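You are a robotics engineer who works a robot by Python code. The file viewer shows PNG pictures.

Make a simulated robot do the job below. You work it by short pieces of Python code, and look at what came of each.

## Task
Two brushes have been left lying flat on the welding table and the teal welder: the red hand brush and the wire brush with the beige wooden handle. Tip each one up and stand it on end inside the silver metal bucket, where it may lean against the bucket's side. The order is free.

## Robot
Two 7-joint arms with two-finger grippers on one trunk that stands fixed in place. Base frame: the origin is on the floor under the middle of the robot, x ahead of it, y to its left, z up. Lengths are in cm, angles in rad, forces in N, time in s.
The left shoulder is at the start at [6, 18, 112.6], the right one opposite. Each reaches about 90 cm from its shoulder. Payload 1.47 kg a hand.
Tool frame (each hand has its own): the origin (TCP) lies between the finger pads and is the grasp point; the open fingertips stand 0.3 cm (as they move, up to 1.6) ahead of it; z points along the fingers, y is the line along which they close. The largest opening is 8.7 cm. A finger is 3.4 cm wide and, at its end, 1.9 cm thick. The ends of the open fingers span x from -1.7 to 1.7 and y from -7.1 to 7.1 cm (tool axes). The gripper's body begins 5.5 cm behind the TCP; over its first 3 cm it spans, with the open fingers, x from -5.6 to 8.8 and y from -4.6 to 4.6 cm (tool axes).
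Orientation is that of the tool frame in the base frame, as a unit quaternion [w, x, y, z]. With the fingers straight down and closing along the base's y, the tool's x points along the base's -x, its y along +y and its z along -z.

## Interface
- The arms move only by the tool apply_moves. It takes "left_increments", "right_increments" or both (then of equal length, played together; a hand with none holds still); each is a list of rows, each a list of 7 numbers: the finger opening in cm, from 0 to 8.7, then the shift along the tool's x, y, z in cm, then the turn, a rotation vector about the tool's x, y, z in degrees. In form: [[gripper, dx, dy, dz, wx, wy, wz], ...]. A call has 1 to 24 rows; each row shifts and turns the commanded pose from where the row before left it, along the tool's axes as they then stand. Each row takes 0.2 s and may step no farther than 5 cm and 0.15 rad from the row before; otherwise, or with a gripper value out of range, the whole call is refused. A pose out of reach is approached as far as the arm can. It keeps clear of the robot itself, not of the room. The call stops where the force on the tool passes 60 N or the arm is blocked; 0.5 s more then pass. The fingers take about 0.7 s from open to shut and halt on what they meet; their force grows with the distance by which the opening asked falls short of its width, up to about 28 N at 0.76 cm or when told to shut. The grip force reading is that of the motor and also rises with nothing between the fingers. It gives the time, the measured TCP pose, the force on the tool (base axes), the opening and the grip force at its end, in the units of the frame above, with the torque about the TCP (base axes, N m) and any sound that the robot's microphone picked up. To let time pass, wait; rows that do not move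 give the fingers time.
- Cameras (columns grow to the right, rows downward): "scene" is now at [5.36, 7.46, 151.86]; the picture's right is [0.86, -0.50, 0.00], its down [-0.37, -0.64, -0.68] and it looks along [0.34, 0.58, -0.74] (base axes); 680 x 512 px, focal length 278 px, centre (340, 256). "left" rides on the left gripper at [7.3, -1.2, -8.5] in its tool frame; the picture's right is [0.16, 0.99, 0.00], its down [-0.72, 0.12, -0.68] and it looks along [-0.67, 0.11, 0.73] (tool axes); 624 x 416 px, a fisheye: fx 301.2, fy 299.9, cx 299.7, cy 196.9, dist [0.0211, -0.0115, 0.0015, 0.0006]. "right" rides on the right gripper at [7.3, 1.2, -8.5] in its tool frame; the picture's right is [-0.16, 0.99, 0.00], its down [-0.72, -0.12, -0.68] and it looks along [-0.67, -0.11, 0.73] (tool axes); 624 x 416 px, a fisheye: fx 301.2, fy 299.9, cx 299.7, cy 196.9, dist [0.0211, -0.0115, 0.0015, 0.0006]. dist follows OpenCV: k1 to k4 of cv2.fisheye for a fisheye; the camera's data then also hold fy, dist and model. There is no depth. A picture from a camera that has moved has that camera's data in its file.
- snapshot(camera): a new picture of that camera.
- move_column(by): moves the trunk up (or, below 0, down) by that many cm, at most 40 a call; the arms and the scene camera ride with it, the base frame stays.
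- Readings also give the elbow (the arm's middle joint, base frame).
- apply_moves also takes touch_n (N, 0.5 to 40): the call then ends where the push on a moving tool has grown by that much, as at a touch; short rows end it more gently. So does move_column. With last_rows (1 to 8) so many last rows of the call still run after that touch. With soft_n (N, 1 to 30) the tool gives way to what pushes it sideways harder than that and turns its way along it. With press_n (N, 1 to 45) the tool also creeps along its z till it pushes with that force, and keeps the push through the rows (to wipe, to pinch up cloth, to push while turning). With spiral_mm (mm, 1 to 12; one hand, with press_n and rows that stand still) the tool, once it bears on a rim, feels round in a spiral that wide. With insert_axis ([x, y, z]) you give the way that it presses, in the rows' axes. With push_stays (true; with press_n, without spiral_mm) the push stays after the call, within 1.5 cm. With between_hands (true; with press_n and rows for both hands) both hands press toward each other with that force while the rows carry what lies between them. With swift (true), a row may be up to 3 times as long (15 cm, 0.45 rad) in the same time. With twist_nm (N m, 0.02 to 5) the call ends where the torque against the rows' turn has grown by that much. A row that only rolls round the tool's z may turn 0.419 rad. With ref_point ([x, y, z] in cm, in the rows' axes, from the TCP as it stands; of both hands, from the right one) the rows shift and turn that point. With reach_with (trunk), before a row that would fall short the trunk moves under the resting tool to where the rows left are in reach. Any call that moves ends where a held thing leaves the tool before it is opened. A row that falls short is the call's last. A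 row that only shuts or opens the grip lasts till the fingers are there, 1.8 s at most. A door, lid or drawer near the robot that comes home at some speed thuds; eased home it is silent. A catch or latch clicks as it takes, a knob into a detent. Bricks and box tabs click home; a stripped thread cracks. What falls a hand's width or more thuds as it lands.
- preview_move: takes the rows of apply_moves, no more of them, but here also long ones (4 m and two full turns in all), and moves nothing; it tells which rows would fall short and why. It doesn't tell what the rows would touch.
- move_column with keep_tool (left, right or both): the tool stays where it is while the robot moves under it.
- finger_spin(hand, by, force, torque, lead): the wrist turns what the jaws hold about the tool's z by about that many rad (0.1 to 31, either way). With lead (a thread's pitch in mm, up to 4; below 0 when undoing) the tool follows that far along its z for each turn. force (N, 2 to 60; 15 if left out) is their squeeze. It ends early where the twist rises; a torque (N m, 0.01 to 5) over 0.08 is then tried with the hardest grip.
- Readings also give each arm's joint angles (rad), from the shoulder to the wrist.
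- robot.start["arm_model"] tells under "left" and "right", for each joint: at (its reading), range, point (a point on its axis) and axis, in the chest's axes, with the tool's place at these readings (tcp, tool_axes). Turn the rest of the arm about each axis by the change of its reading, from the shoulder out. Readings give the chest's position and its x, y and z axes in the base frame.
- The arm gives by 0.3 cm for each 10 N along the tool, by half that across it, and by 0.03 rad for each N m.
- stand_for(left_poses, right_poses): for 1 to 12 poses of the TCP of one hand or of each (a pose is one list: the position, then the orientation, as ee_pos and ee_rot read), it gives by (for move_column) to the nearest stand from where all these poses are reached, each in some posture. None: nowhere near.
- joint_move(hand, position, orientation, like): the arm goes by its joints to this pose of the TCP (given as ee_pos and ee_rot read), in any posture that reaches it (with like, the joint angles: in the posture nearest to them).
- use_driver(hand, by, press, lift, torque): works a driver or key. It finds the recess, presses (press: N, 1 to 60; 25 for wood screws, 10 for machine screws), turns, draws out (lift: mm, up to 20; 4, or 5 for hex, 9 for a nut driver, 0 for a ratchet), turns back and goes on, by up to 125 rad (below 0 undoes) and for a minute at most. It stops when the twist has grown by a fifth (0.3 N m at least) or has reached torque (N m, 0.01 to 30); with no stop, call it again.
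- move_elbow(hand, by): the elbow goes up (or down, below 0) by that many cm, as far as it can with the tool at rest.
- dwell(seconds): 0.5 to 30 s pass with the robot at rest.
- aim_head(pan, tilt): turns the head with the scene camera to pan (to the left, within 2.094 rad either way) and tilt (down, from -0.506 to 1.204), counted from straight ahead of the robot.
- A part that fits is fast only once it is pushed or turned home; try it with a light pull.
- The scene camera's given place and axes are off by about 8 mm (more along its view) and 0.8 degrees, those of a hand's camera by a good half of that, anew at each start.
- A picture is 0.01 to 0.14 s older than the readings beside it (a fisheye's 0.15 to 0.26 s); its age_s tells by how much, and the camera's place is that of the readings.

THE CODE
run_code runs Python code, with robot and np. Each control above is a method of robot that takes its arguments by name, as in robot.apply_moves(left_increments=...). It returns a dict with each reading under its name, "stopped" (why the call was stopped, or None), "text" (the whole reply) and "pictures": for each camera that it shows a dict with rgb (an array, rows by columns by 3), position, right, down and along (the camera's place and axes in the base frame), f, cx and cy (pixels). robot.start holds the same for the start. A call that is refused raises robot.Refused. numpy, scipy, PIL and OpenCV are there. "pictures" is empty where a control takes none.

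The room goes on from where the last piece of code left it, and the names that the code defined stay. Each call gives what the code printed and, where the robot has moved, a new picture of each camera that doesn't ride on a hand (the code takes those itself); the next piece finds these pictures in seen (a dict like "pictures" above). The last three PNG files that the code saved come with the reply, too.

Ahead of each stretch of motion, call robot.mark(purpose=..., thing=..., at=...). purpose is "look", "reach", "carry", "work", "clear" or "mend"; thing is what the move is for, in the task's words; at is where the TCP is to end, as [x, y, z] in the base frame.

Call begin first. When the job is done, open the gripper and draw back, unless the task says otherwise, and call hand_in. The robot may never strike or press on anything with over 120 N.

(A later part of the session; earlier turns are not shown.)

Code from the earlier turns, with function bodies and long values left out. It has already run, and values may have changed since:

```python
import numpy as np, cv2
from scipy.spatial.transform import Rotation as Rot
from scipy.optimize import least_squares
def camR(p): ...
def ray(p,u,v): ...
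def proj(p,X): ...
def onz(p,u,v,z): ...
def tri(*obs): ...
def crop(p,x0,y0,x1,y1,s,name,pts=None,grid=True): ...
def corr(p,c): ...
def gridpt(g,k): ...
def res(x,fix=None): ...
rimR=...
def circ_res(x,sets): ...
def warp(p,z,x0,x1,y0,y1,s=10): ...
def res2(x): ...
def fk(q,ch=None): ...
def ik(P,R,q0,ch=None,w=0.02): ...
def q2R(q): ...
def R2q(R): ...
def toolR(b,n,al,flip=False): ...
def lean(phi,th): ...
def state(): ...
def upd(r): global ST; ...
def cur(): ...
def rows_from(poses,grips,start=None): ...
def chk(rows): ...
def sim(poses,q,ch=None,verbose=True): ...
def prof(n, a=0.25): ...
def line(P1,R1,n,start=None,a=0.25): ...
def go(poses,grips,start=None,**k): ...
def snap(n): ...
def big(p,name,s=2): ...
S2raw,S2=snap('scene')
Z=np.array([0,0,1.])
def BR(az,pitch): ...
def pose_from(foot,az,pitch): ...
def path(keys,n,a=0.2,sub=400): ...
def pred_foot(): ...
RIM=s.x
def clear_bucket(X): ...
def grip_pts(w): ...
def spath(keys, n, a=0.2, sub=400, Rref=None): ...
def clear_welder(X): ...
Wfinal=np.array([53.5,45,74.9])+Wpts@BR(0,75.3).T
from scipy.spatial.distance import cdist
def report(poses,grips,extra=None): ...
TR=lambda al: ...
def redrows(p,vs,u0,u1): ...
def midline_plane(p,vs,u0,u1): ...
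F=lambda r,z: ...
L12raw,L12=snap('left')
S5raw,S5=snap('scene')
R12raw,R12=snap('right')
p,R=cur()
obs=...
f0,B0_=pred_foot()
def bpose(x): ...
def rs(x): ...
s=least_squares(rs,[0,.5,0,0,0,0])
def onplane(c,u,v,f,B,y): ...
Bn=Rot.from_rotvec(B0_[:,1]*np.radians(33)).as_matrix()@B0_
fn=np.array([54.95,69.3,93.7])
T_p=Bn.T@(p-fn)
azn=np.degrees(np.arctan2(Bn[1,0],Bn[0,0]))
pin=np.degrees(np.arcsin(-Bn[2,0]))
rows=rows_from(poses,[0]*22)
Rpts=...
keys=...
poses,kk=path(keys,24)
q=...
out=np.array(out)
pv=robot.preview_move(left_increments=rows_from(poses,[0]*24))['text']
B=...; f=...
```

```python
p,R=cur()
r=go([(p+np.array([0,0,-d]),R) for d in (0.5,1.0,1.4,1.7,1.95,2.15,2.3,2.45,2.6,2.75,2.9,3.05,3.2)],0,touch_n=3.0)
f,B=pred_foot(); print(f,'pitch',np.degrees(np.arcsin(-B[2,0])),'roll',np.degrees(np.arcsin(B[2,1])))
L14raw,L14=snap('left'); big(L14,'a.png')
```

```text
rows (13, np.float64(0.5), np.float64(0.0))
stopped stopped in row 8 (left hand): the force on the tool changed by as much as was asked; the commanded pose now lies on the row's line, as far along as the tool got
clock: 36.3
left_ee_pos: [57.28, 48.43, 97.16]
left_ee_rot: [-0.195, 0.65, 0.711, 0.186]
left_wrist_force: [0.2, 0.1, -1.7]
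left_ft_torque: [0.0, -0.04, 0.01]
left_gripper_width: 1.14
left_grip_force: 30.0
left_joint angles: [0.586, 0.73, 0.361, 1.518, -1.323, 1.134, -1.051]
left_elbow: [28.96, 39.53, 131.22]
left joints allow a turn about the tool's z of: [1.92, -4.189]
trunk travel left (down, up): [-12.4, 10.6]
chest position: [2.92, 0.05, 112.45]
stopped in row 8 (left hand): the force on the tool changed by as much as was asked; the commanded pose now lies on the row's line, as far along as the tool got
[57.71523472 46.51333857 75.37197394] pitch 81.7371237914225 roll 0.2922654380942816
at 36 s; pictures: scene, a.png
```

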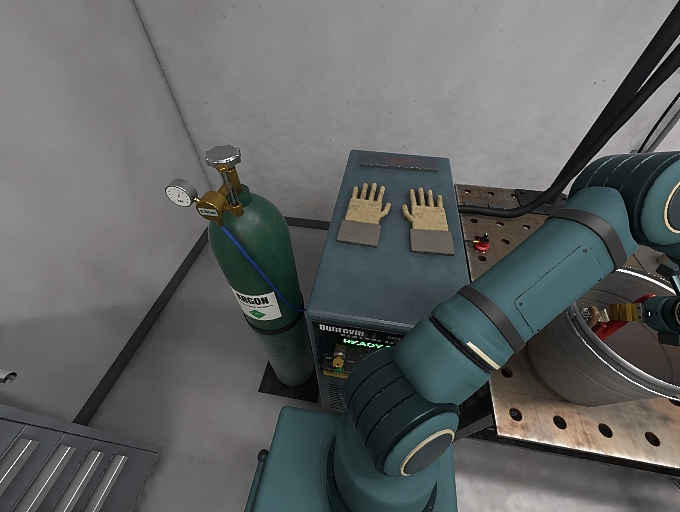

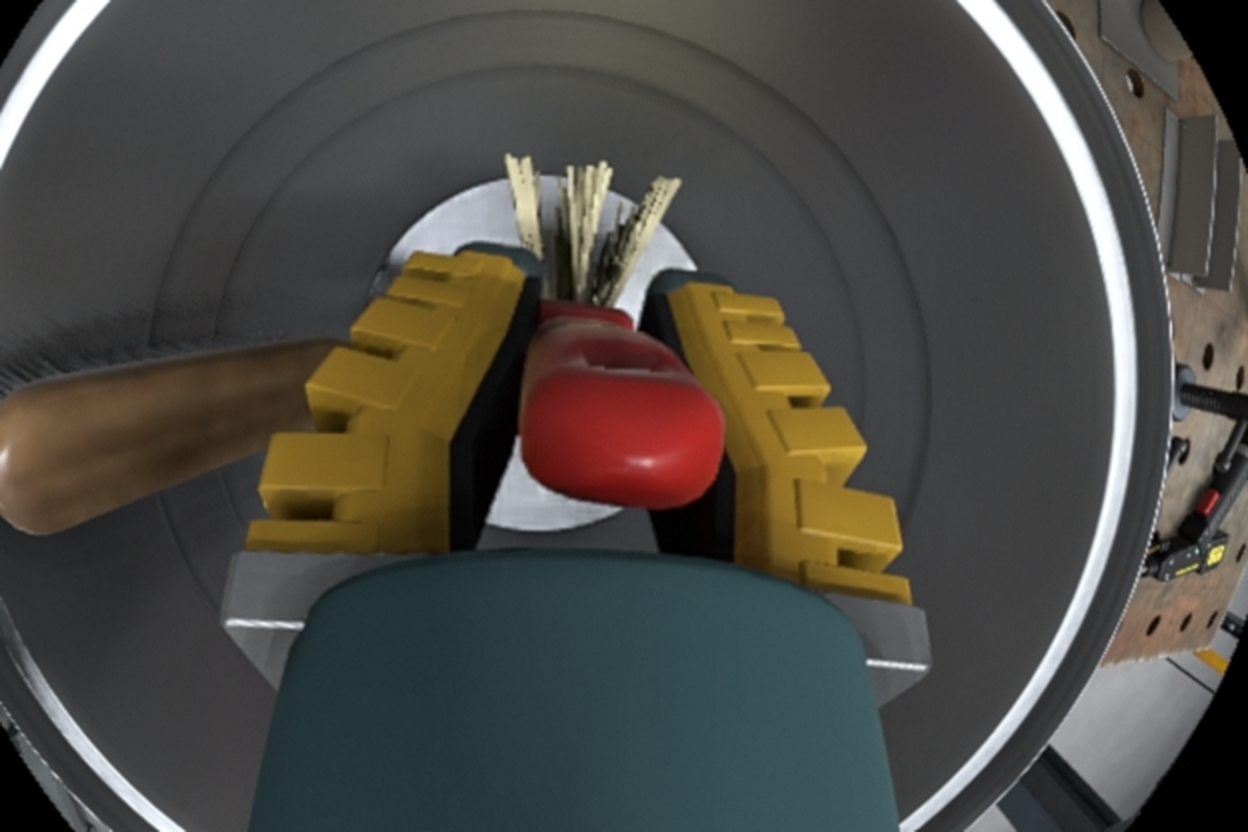

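```python
p,R=cur()
r=go([(p+[0,0,-0.18],R)]*3,0)
if r['stopped'] is None:
    L15raw,L15=snap('left'); big(L15,'a.png')
```

```text
rows (3, np.float64(0.18), np.float64(0.0))
stopped None
clock: 37.0
left_ee_pos: [57.3, 48.44, 97.15]
left_ee_rot: [-0.195, 0.649, 0.711, 0.185]
left_wrist_force: [0.6, -0.3, 2.2]
left_mean force: [-0.22, 0.43, 2.02]
left_ft_torque: [0.03, 0.02, 0.02]
left_gripper_width: 1.14
left_grip_force: 29.8
left_joint angles: [0.585, 0.731, 0.36, 1.517, -1.323, 1.136, -1.052]
left_elbow: [29.22, 39.26, 131.37]
left joints allow a turn about the tool's z of: [1.92, -4.189]
trunk travel left (down, up): [-12.4, 10.6]
chest position: [2.9, 0.03, 112.46]
at 37 s; pictures: scene, a.png
```

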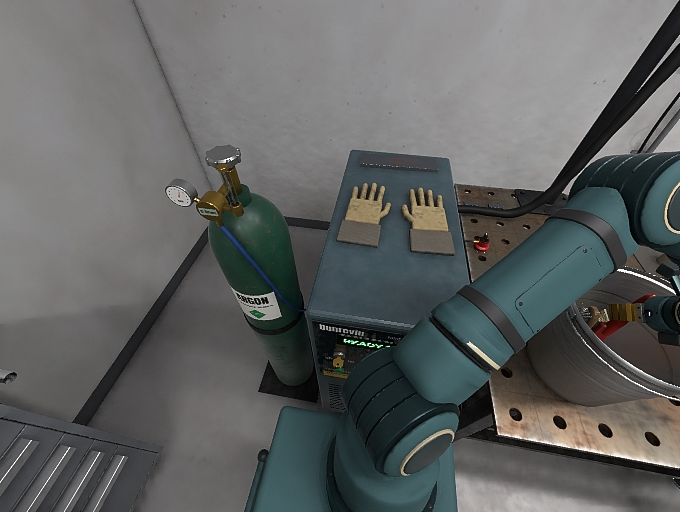

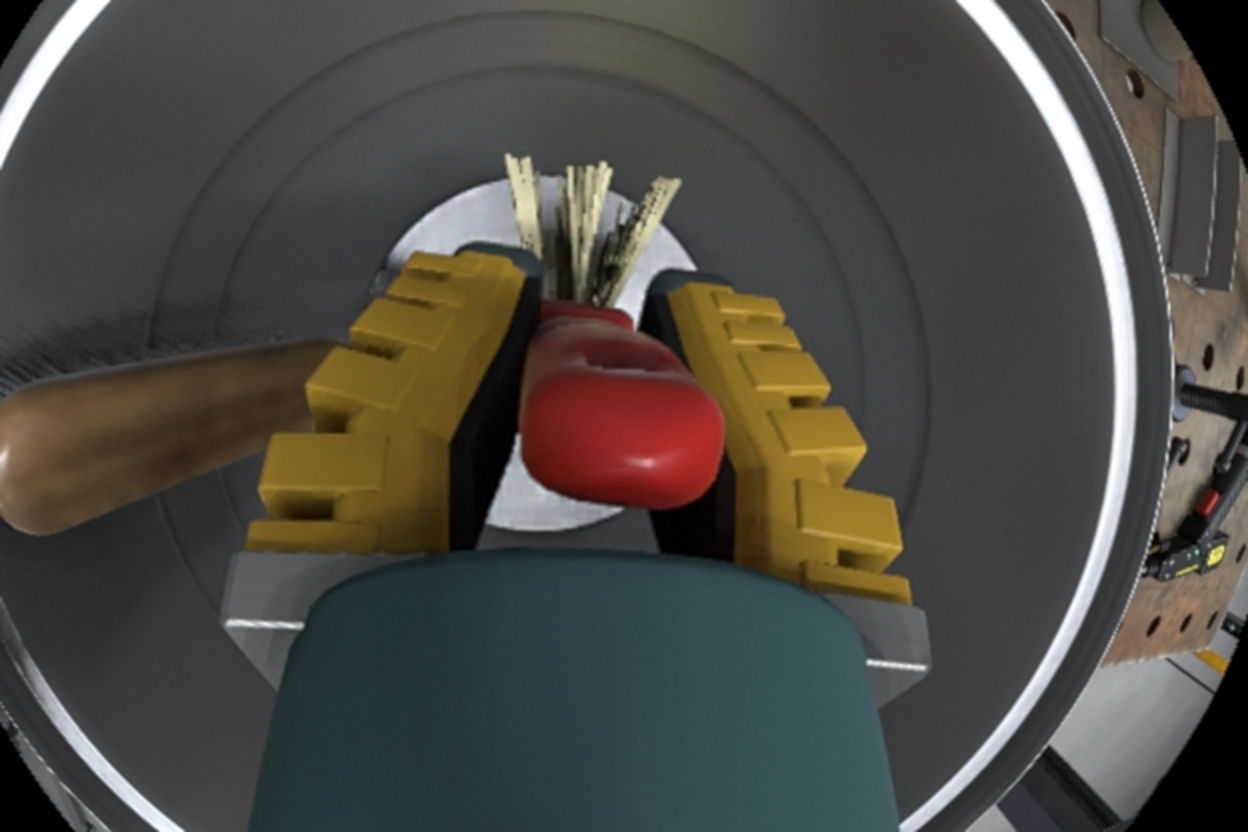

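```python
p,R=cur()
robot.mark(purpose="clear",thing="red hand brush",at=[57.3,44,110])
r=go([(p,R)]*5,[1.2,1.8,2.4,3.0,3.5])
L16raw,L16=snap('left'); big(L16,'a.png')
L17raw,L17=snap('left'); R17raw,R17=snap('right'); big(L17,'b.png'); crop(R17,430,0,624,170,6,'c.png')
```

```text
rows (5, np.float64(0.0), np.float64(0.0))
stopped None
clock: 38.8
left_ee_pos: [57.3, 48.44, 97.17]
left_ee_rot: [-0.194, 0.65, 0.711, 0.185]
left_wrist_force: [-0.7, 0.9, 0.0]
left_mean force: [0.03, -0.21, -0.43]
left_ft_torque: [-0.01, 0.02, -0.01]
left_gripper_width: 3.67
left_grip_force: 4.6
left_joint angles: [0.585, 0.73, 0.36, 1.517, -1.323, 1.134, -1.052]
left_elbow: [28.96, 39.66, 131.35]
left joints allow a turn about the tool's z of: [1.92, -4.189]
trunk travel left (down, up): [-12.4, 10.6]
chest position: [2.91, 0.04, 112.45]
at 39 s; pictures: scene, a.png, b.png, c.png
```

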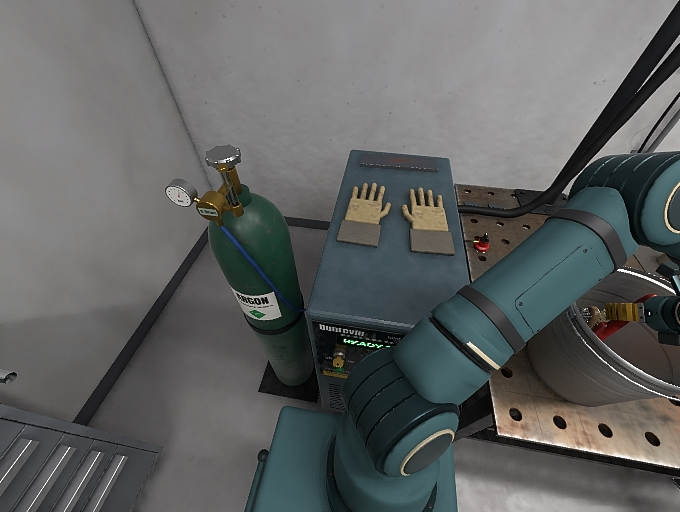

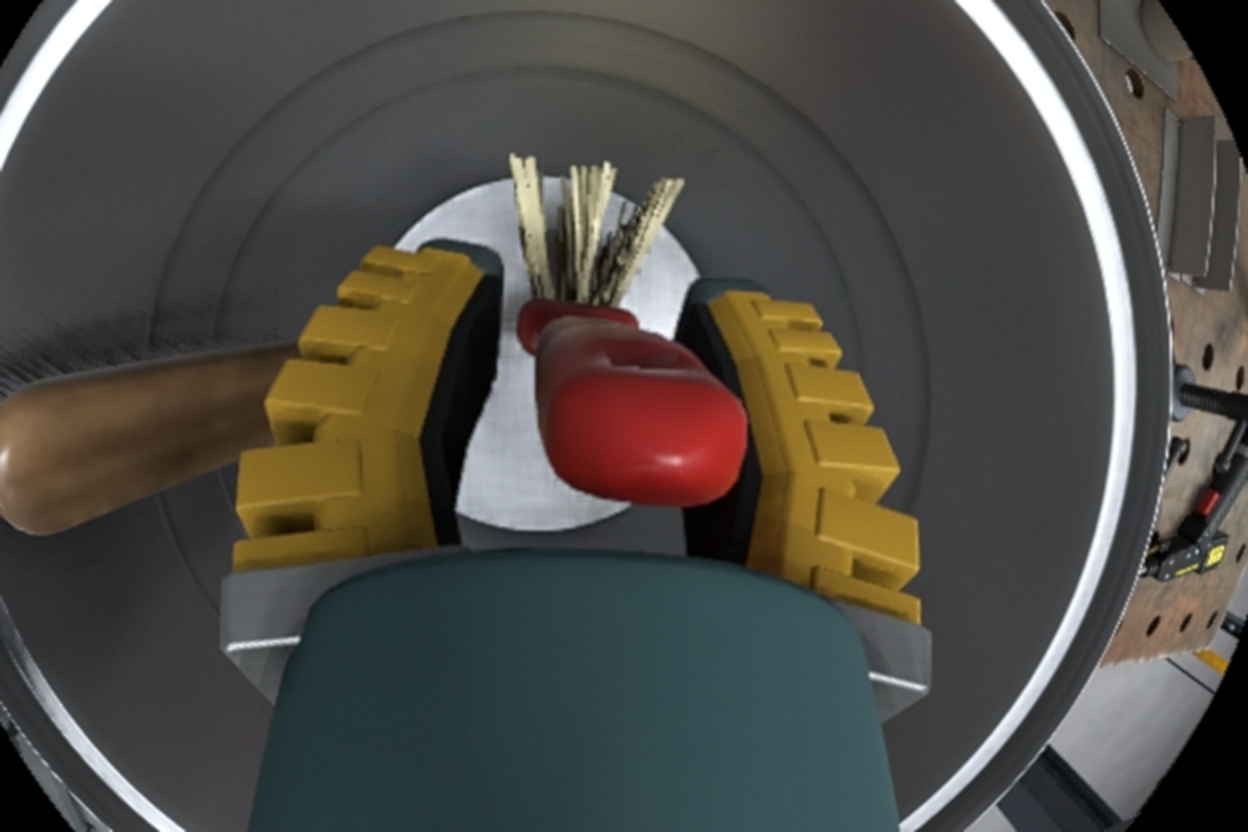

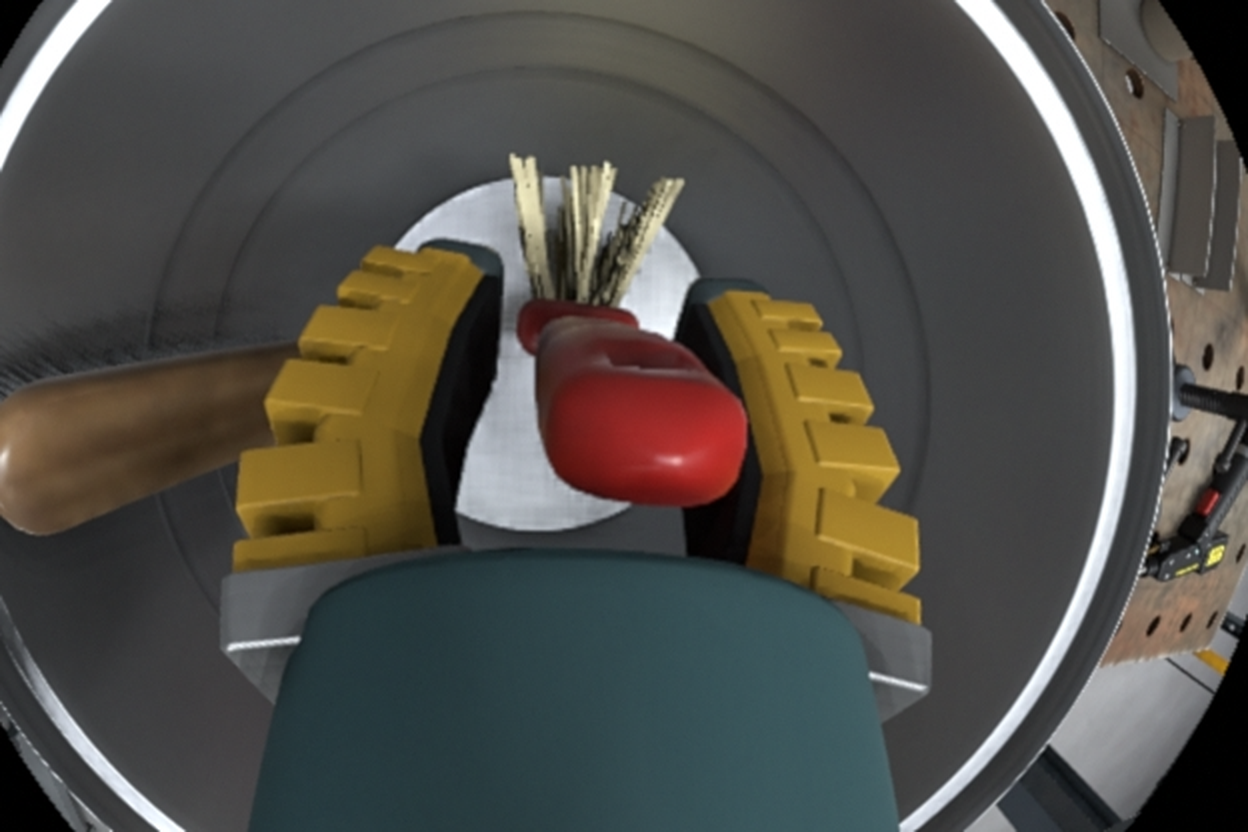

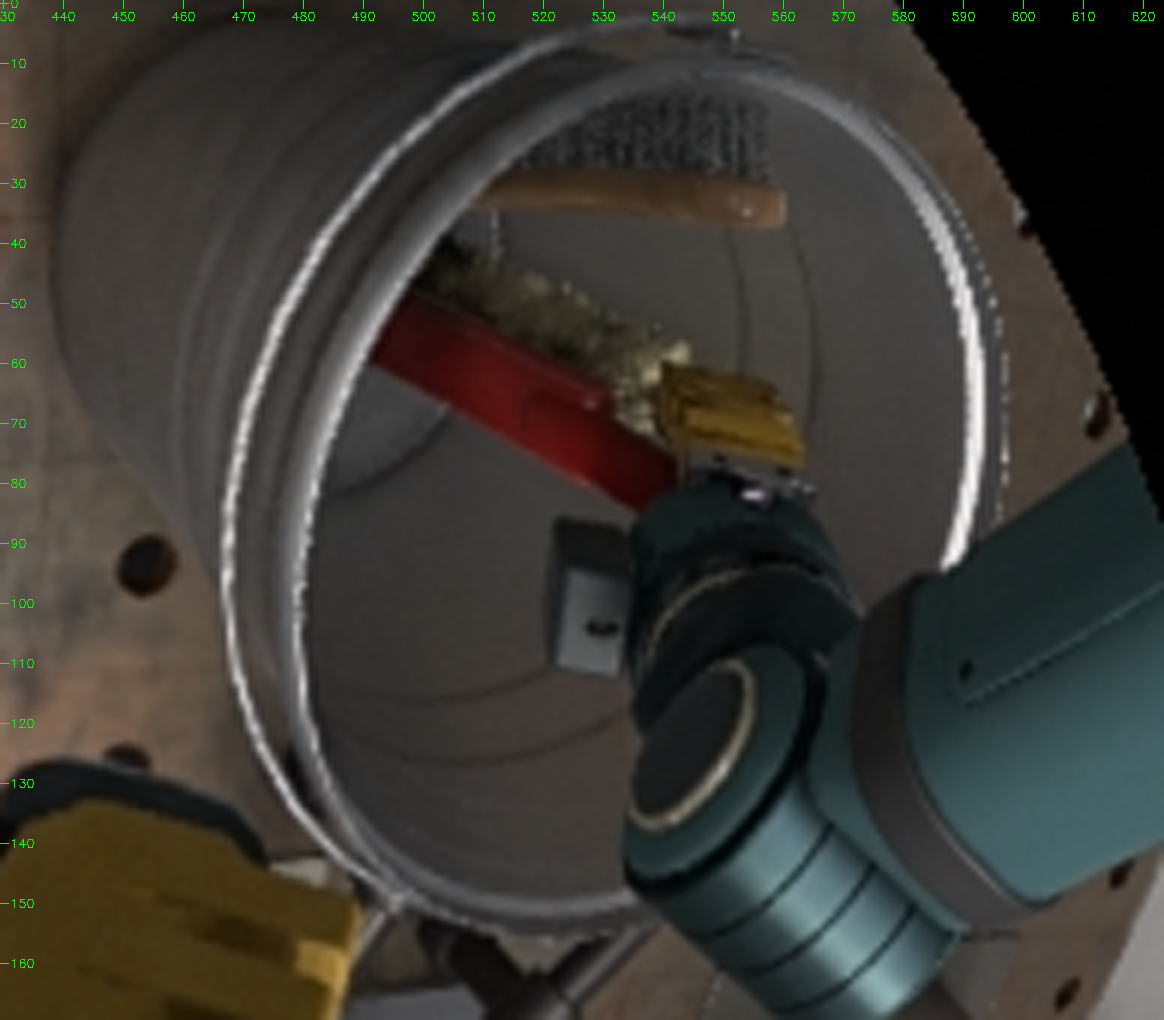

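```python
p,R=cur(); hb=np.array([np.cos(np.radians(-85)),np.sin(np.radians(-85)),0])
Fs,Bs=pred_foot()
r=go([(p+hb*1.8*t+Z*0.3*t,R) for t in prof(5,0.3)],3.6)
L18raw,L18=snap('left'); R18raw,R18=snap('right'); big(L18,'a.png'); crop(R18,430,0,624,170,6,'c.png')
for th in (8.3,7,6,5,4,3):
    B=BR(-85,90-th); f=Fs+(Bs-B)@np.array([-0.6,0,-5.3])
    print(th,proj(L18,f+np.array([[-15.4,-2.7,-5.2],[-15.4,2.7,-5.2],[-28,0,1.6]])@B.T).round(1).tolist())
print('before',proj(L17,Fs+np.array([[-15.4,-2.7,-5.2],[-15.4,2.7,-5.2],[-28,0,1.6]])@Bs.T).round(1).tolist())
```

```text
rows (5, np.float64(0.46), np.float64(0.0))
stopped None
clock: 40.1
left_ee_pos: [57.54, 46.76, 97.4]
left_ee_rot: [-0.195, 0.65, 0.71, 0.187]
left_wrist_force: [0.5, -0.8, 0.1]
left_ft_torque: [0.01, -0.01, 0.0]
left_gripper_width: 3.67
left_grip_force: 4.5
left_joint angles: [0.559, 0.728, 0.36, 1.539, -1.319, 1.148, -1.018]
left_elbow: [29.44, 38.5, 131.28]
left joints allow a turn about the tool's z of: [1.92, -5.411]
trunk travel left (down, up): [-12.4, 10.6]
chest position: [2.91, 0.04, 112.45]
8.3 [[258.7, 44.6], [344.2, 58.0], [341.3, 108.7]]
7 [[257.8, 49.4], [343.7, 62.7], [335.3, 144.1]]
6 [[257.2, 53.1], [343.3, 66.4], [330.5, 170.6]]
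5 [[256.5, 57.0], [342.8, 70.2], [325.7, 195.8]]
4 [[255.9, 60.8], [342.4, 74.0], [321.0, 219.5]]
3 [[255.3, 64.7], [341.9, 77.8], [316.5, 241.3]]
before [[254.6, 73.1], [341.7, 85.8], [324.7, 215.1]]
at 40 s; pictures: scene, a.png, c.png
```

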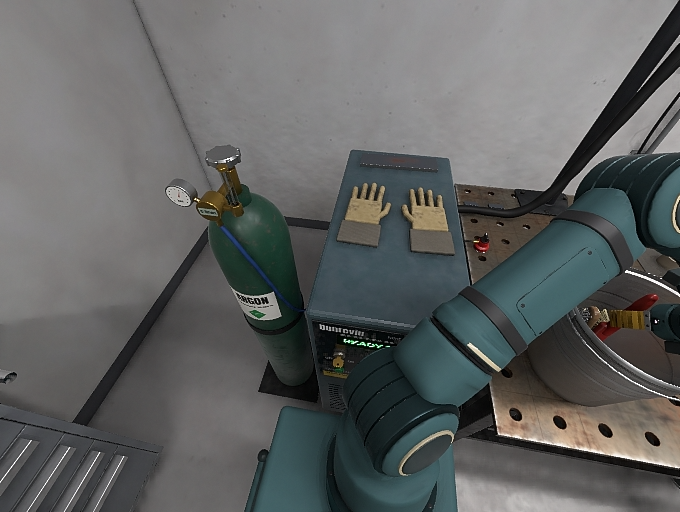

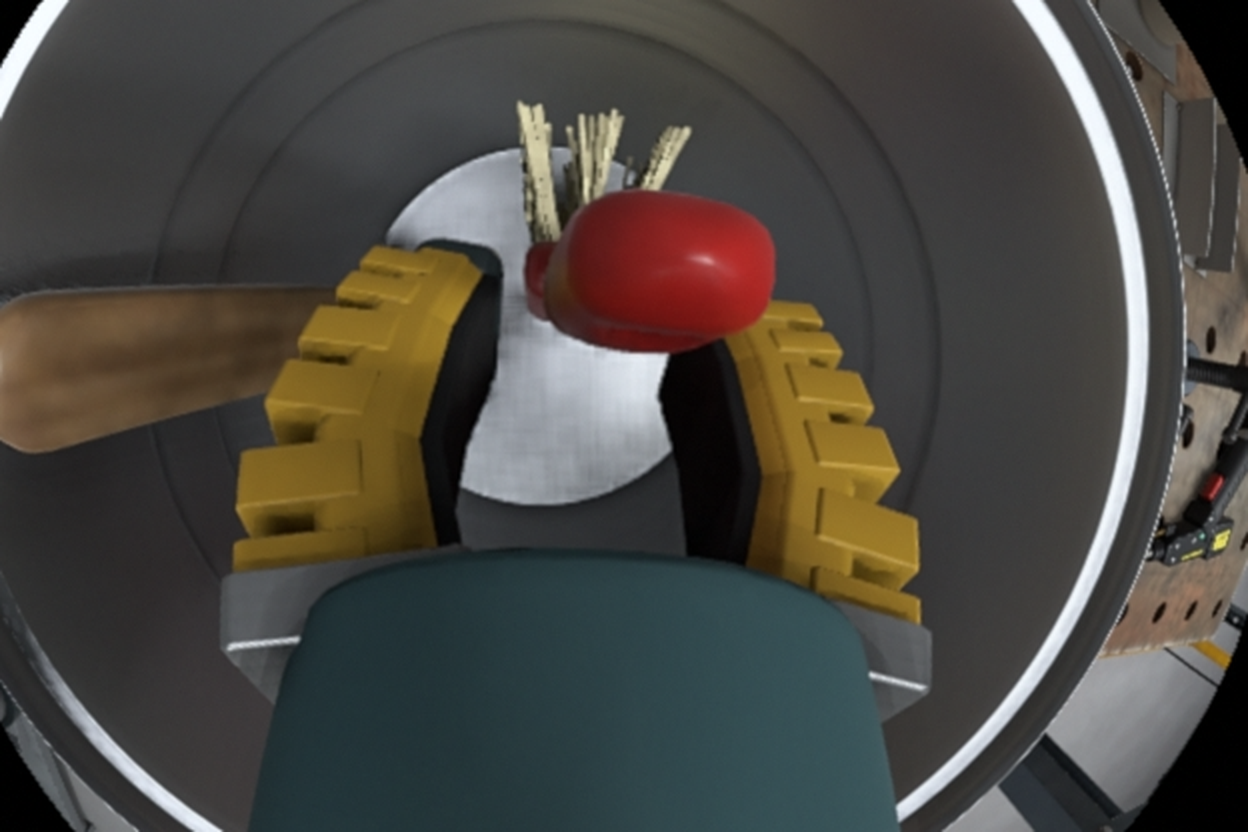

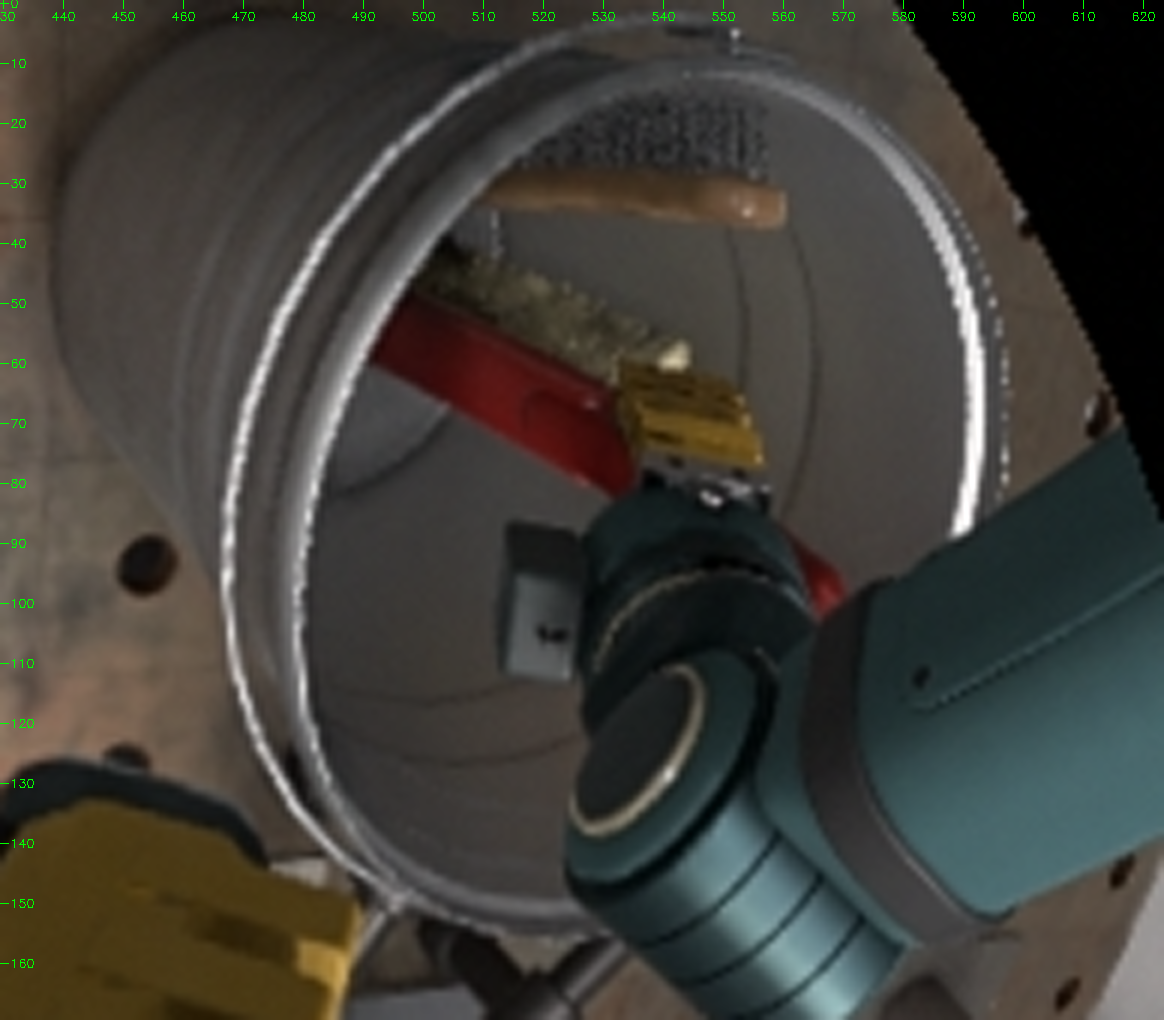

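```python
a=R17['rgb'][40:75,492:528].astype(float).mean(2); b=R18['rgb'][40:75,492:528].astype(float).mean(2)
print('shift of brush in right picture',cv2.phaseCorrelate(a,b,cv2.createHanningWindow(a.shape[::-1],cv2.CV_64F)))
p,R=cur()
keys=[(p,R),(p-R[:,2]*6,R),(np.array([57.5,40,115.]),R)]
poses=spath(keys,9); grips=[4.4,5,5.6,6.5,7.5,8.7,8.7,8.7,8.7]
Xr=Fs+Rpts@Bs.T
for (P,R_),g in zip(poses,grips):
    H=P+grip_pts(g+1.5)@R_.T; print(P.round(1),'bucket %.1f wire %.1f red %.1f'%(clear_bucket(H),cdist(H,Wfinal).min(),cdist(H,Xr).min()))
pv=robot.preview_move(left_increments=rows_from(poses,grips))['text']; print(pv)
if 'every row' in pv:
    robot.mark(purpose="clear",thing="red hand brush",at=keys[-1][0].tolist())
    r=go(poses,grips)
    L19raw,L19=snap('left'); R19raw,R19=snap('right'); big(L19,'a.png'); crop(R19,430,0,624,170,6,'c.png')
```

```text
shift of brush in right picture ((0.09075687787175468, 0.030416304301020602), 0.974086402894924)
[57.6 46.2 98.2] bucket 4.3 wire 4.0 red 1.7
[ 57.7  44.8 100.2] bucket 4.1 wire 4.1 red 2.1
[ 57.7  43.7 102.4] bucket 4.9 wire 4.5 red 2.8
[ 57.7  42.8 104.7] bucket 6.2 wire 4.9 red 3.8
[ 57.7  41.9 106.9] bucket 6.8 wire 5.9 red 5.6
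[ 57.7  41.2 109.3] bucket 8.2 wire 7.5 red 7.7
[ 57.6  40.6 111.6] bucket 10.2 wire 9.7 red 9.8
[ 57.6  40.1 114. ] bucket 12.2 wire 11.9 red 11.9
[ 57.5  40.  115. ] bucket 13.2 wire 12.9 red 12.8
every row is in reach
rows (9, np.float64(2.44), np.float64(0.0))
stopped None
clock: 42.3
left_ee_pos: [57.72, 39.99, 114.8]
left_ee_rot: [-0.198, 0.65, 0.71, 0.187]
left_wrist_force: [-0.1, -0.5, 0.9]
left_ft_torque: [0.02, -0.03, 0.0]
left_gripper_width: 8.73
left_grip_force: 0.1
left_joint angles: [0.412, 0.51, 0.466, 1.478, -1.136, 1.449, -1.159]
left_elbow: [25.95, 34.42, 138.78]
left joints allow a turn about the tool's z of: [1.92, -4.189]
trunk travel left (down, up): [-12.4, 10.6]
chest position: [3.04, 0.14, 112.59]
at 42 s; pictures: scene, a.png, c.png
```

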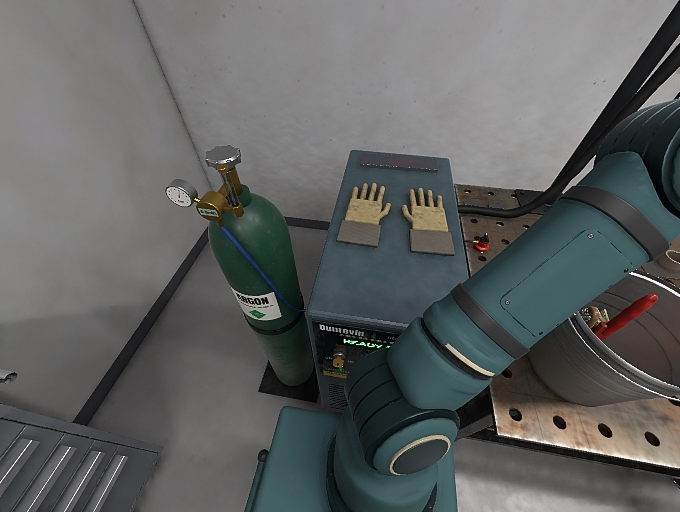

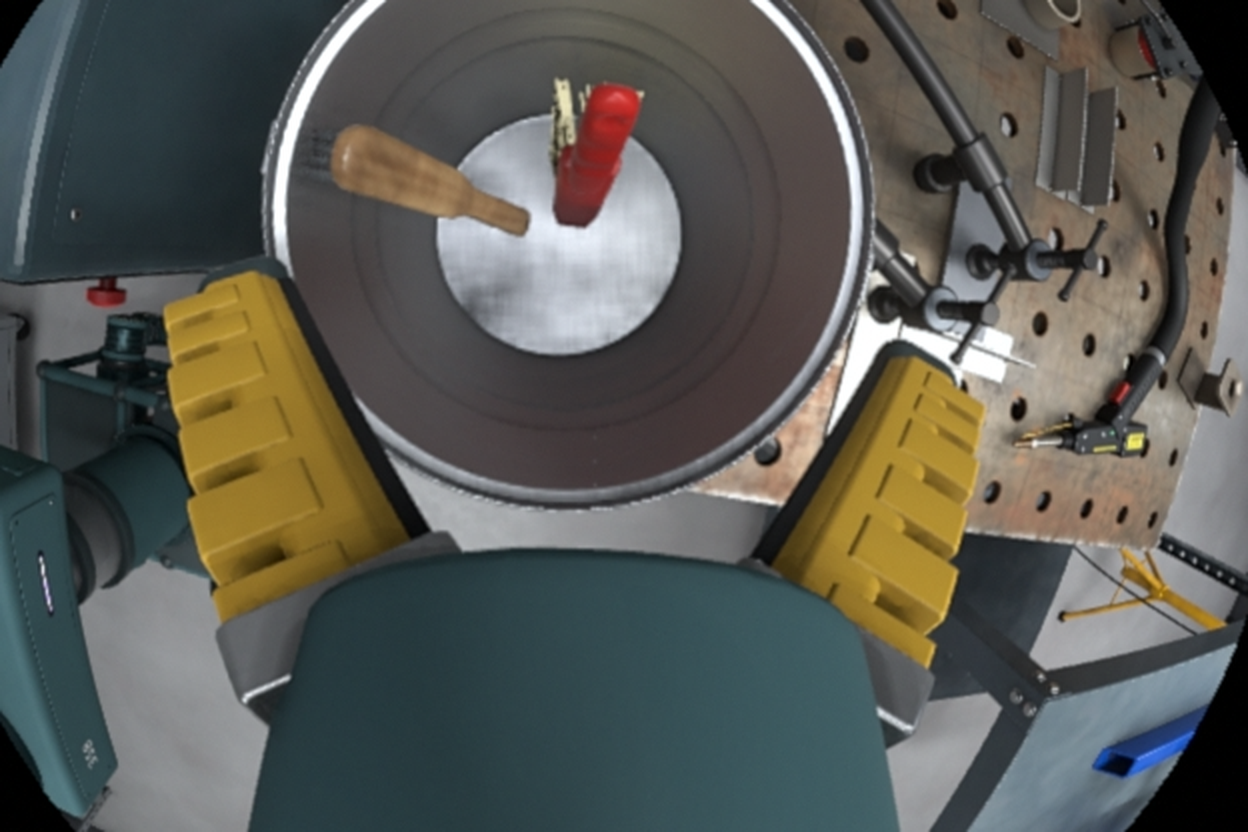

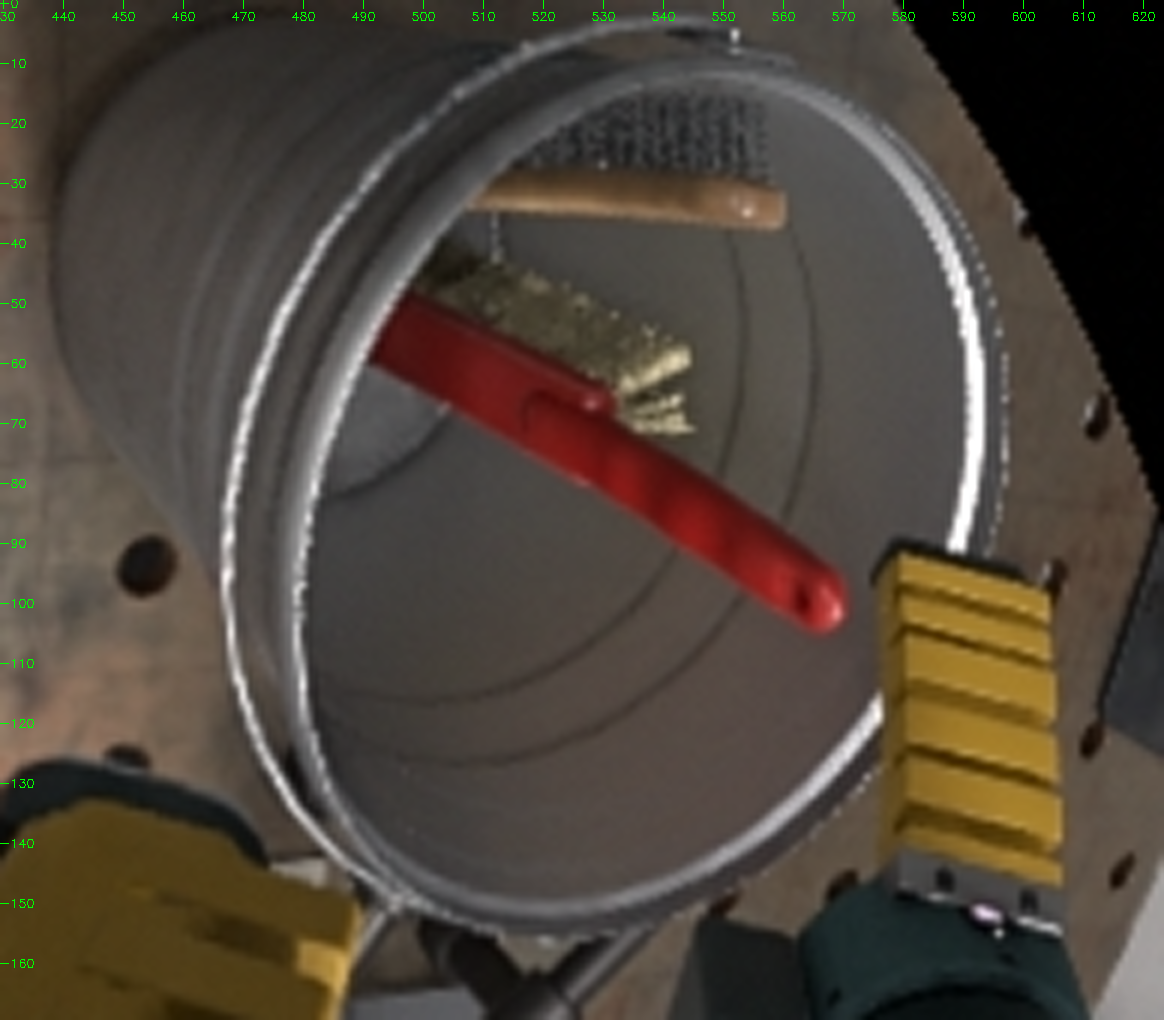

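```python
r=upd(robot.dwell(seconds=4)); print([l for l in r['text'].split('\n') if 'sound' in l or 'clock' in l])
L20raw,L20=snap('left'); R20raw,R20=snap('right')
for nm,sl_ in (('red',np.s_[80:110,545:573]),('wire',np.s_[24:42,530:566])):
    a=R19['rgb'][sl_].astype(float)[...,0]; b=R20['rgb'][sl_].astype(float)[...,0]
    print(nm,'shift px',np.round(cv2.phaseCorrelate(a,b,cv2.createHanningWindow(a.shape[::-1],cv2.CV_64F))[0],2))
rt=tri((L20,306.5,50),(R20,568.5,101.5))[0]; rf=onz(L20,287,111,75.2)
wt=tri((L20,172,78),(R20,560,34))[0]; wf=onz(L20,262,111,75.2)
for nm,t,f in (('red',rt,rf),('wire',wt,wf)):
    d=t-f; print(nm,'top',t,'foot',f.round(1),'tilt',np.degrees(np.arccos(d[2]/np.linalg.norm(d))).round(1))
s=least_squares(circ_res,[57,45,99.75,13.4],args=([(L20,[(140.5,108),(152,48),(427,110),(408,40),(290,247),(215,225),(380,213)]),(R20,rimR)],)); print('rim now',s.x.round(1),'start',RIM.round(1))
big(L20,'a.png')
```

```text
['clock: 46.3']
red shift px [-0.04 -0.2 ]
wire shift px [0.03 0.26]
red top [ 57.6   48.46 103.5 ] foot [58.  46.1 75.2] tilt 4.8
wire top [ 46.95  44.81 101.38] foot [53.9 45.2 75.2] tilt 15.0
rim now [57.1 44.9 99.8 13.4] start [57.1 44.9 99.7 13.4]
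at 46 s; pictures: scene, a.png
```

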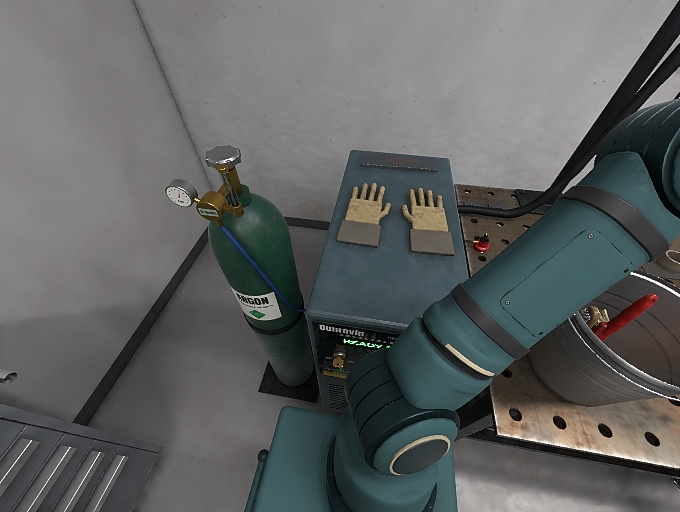

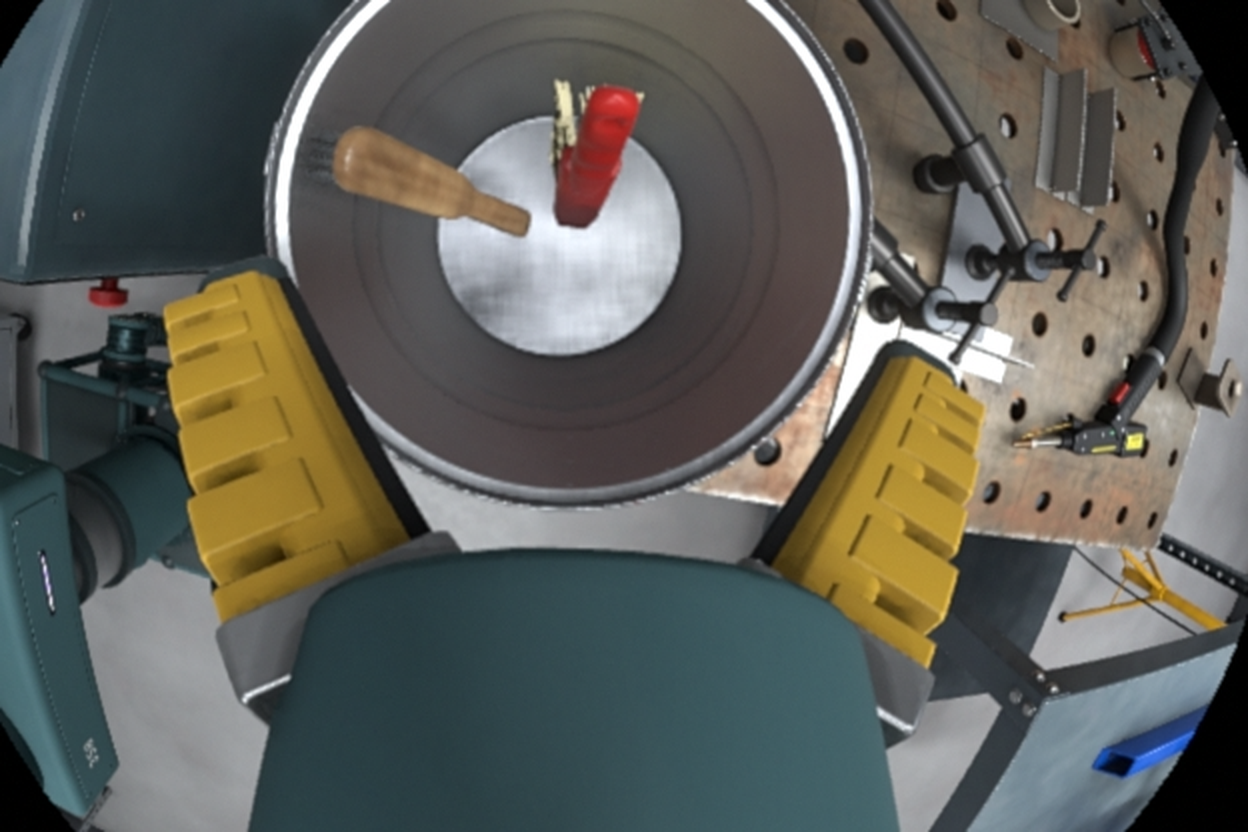

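Request:
hand_in()

```text
Handed in.
```

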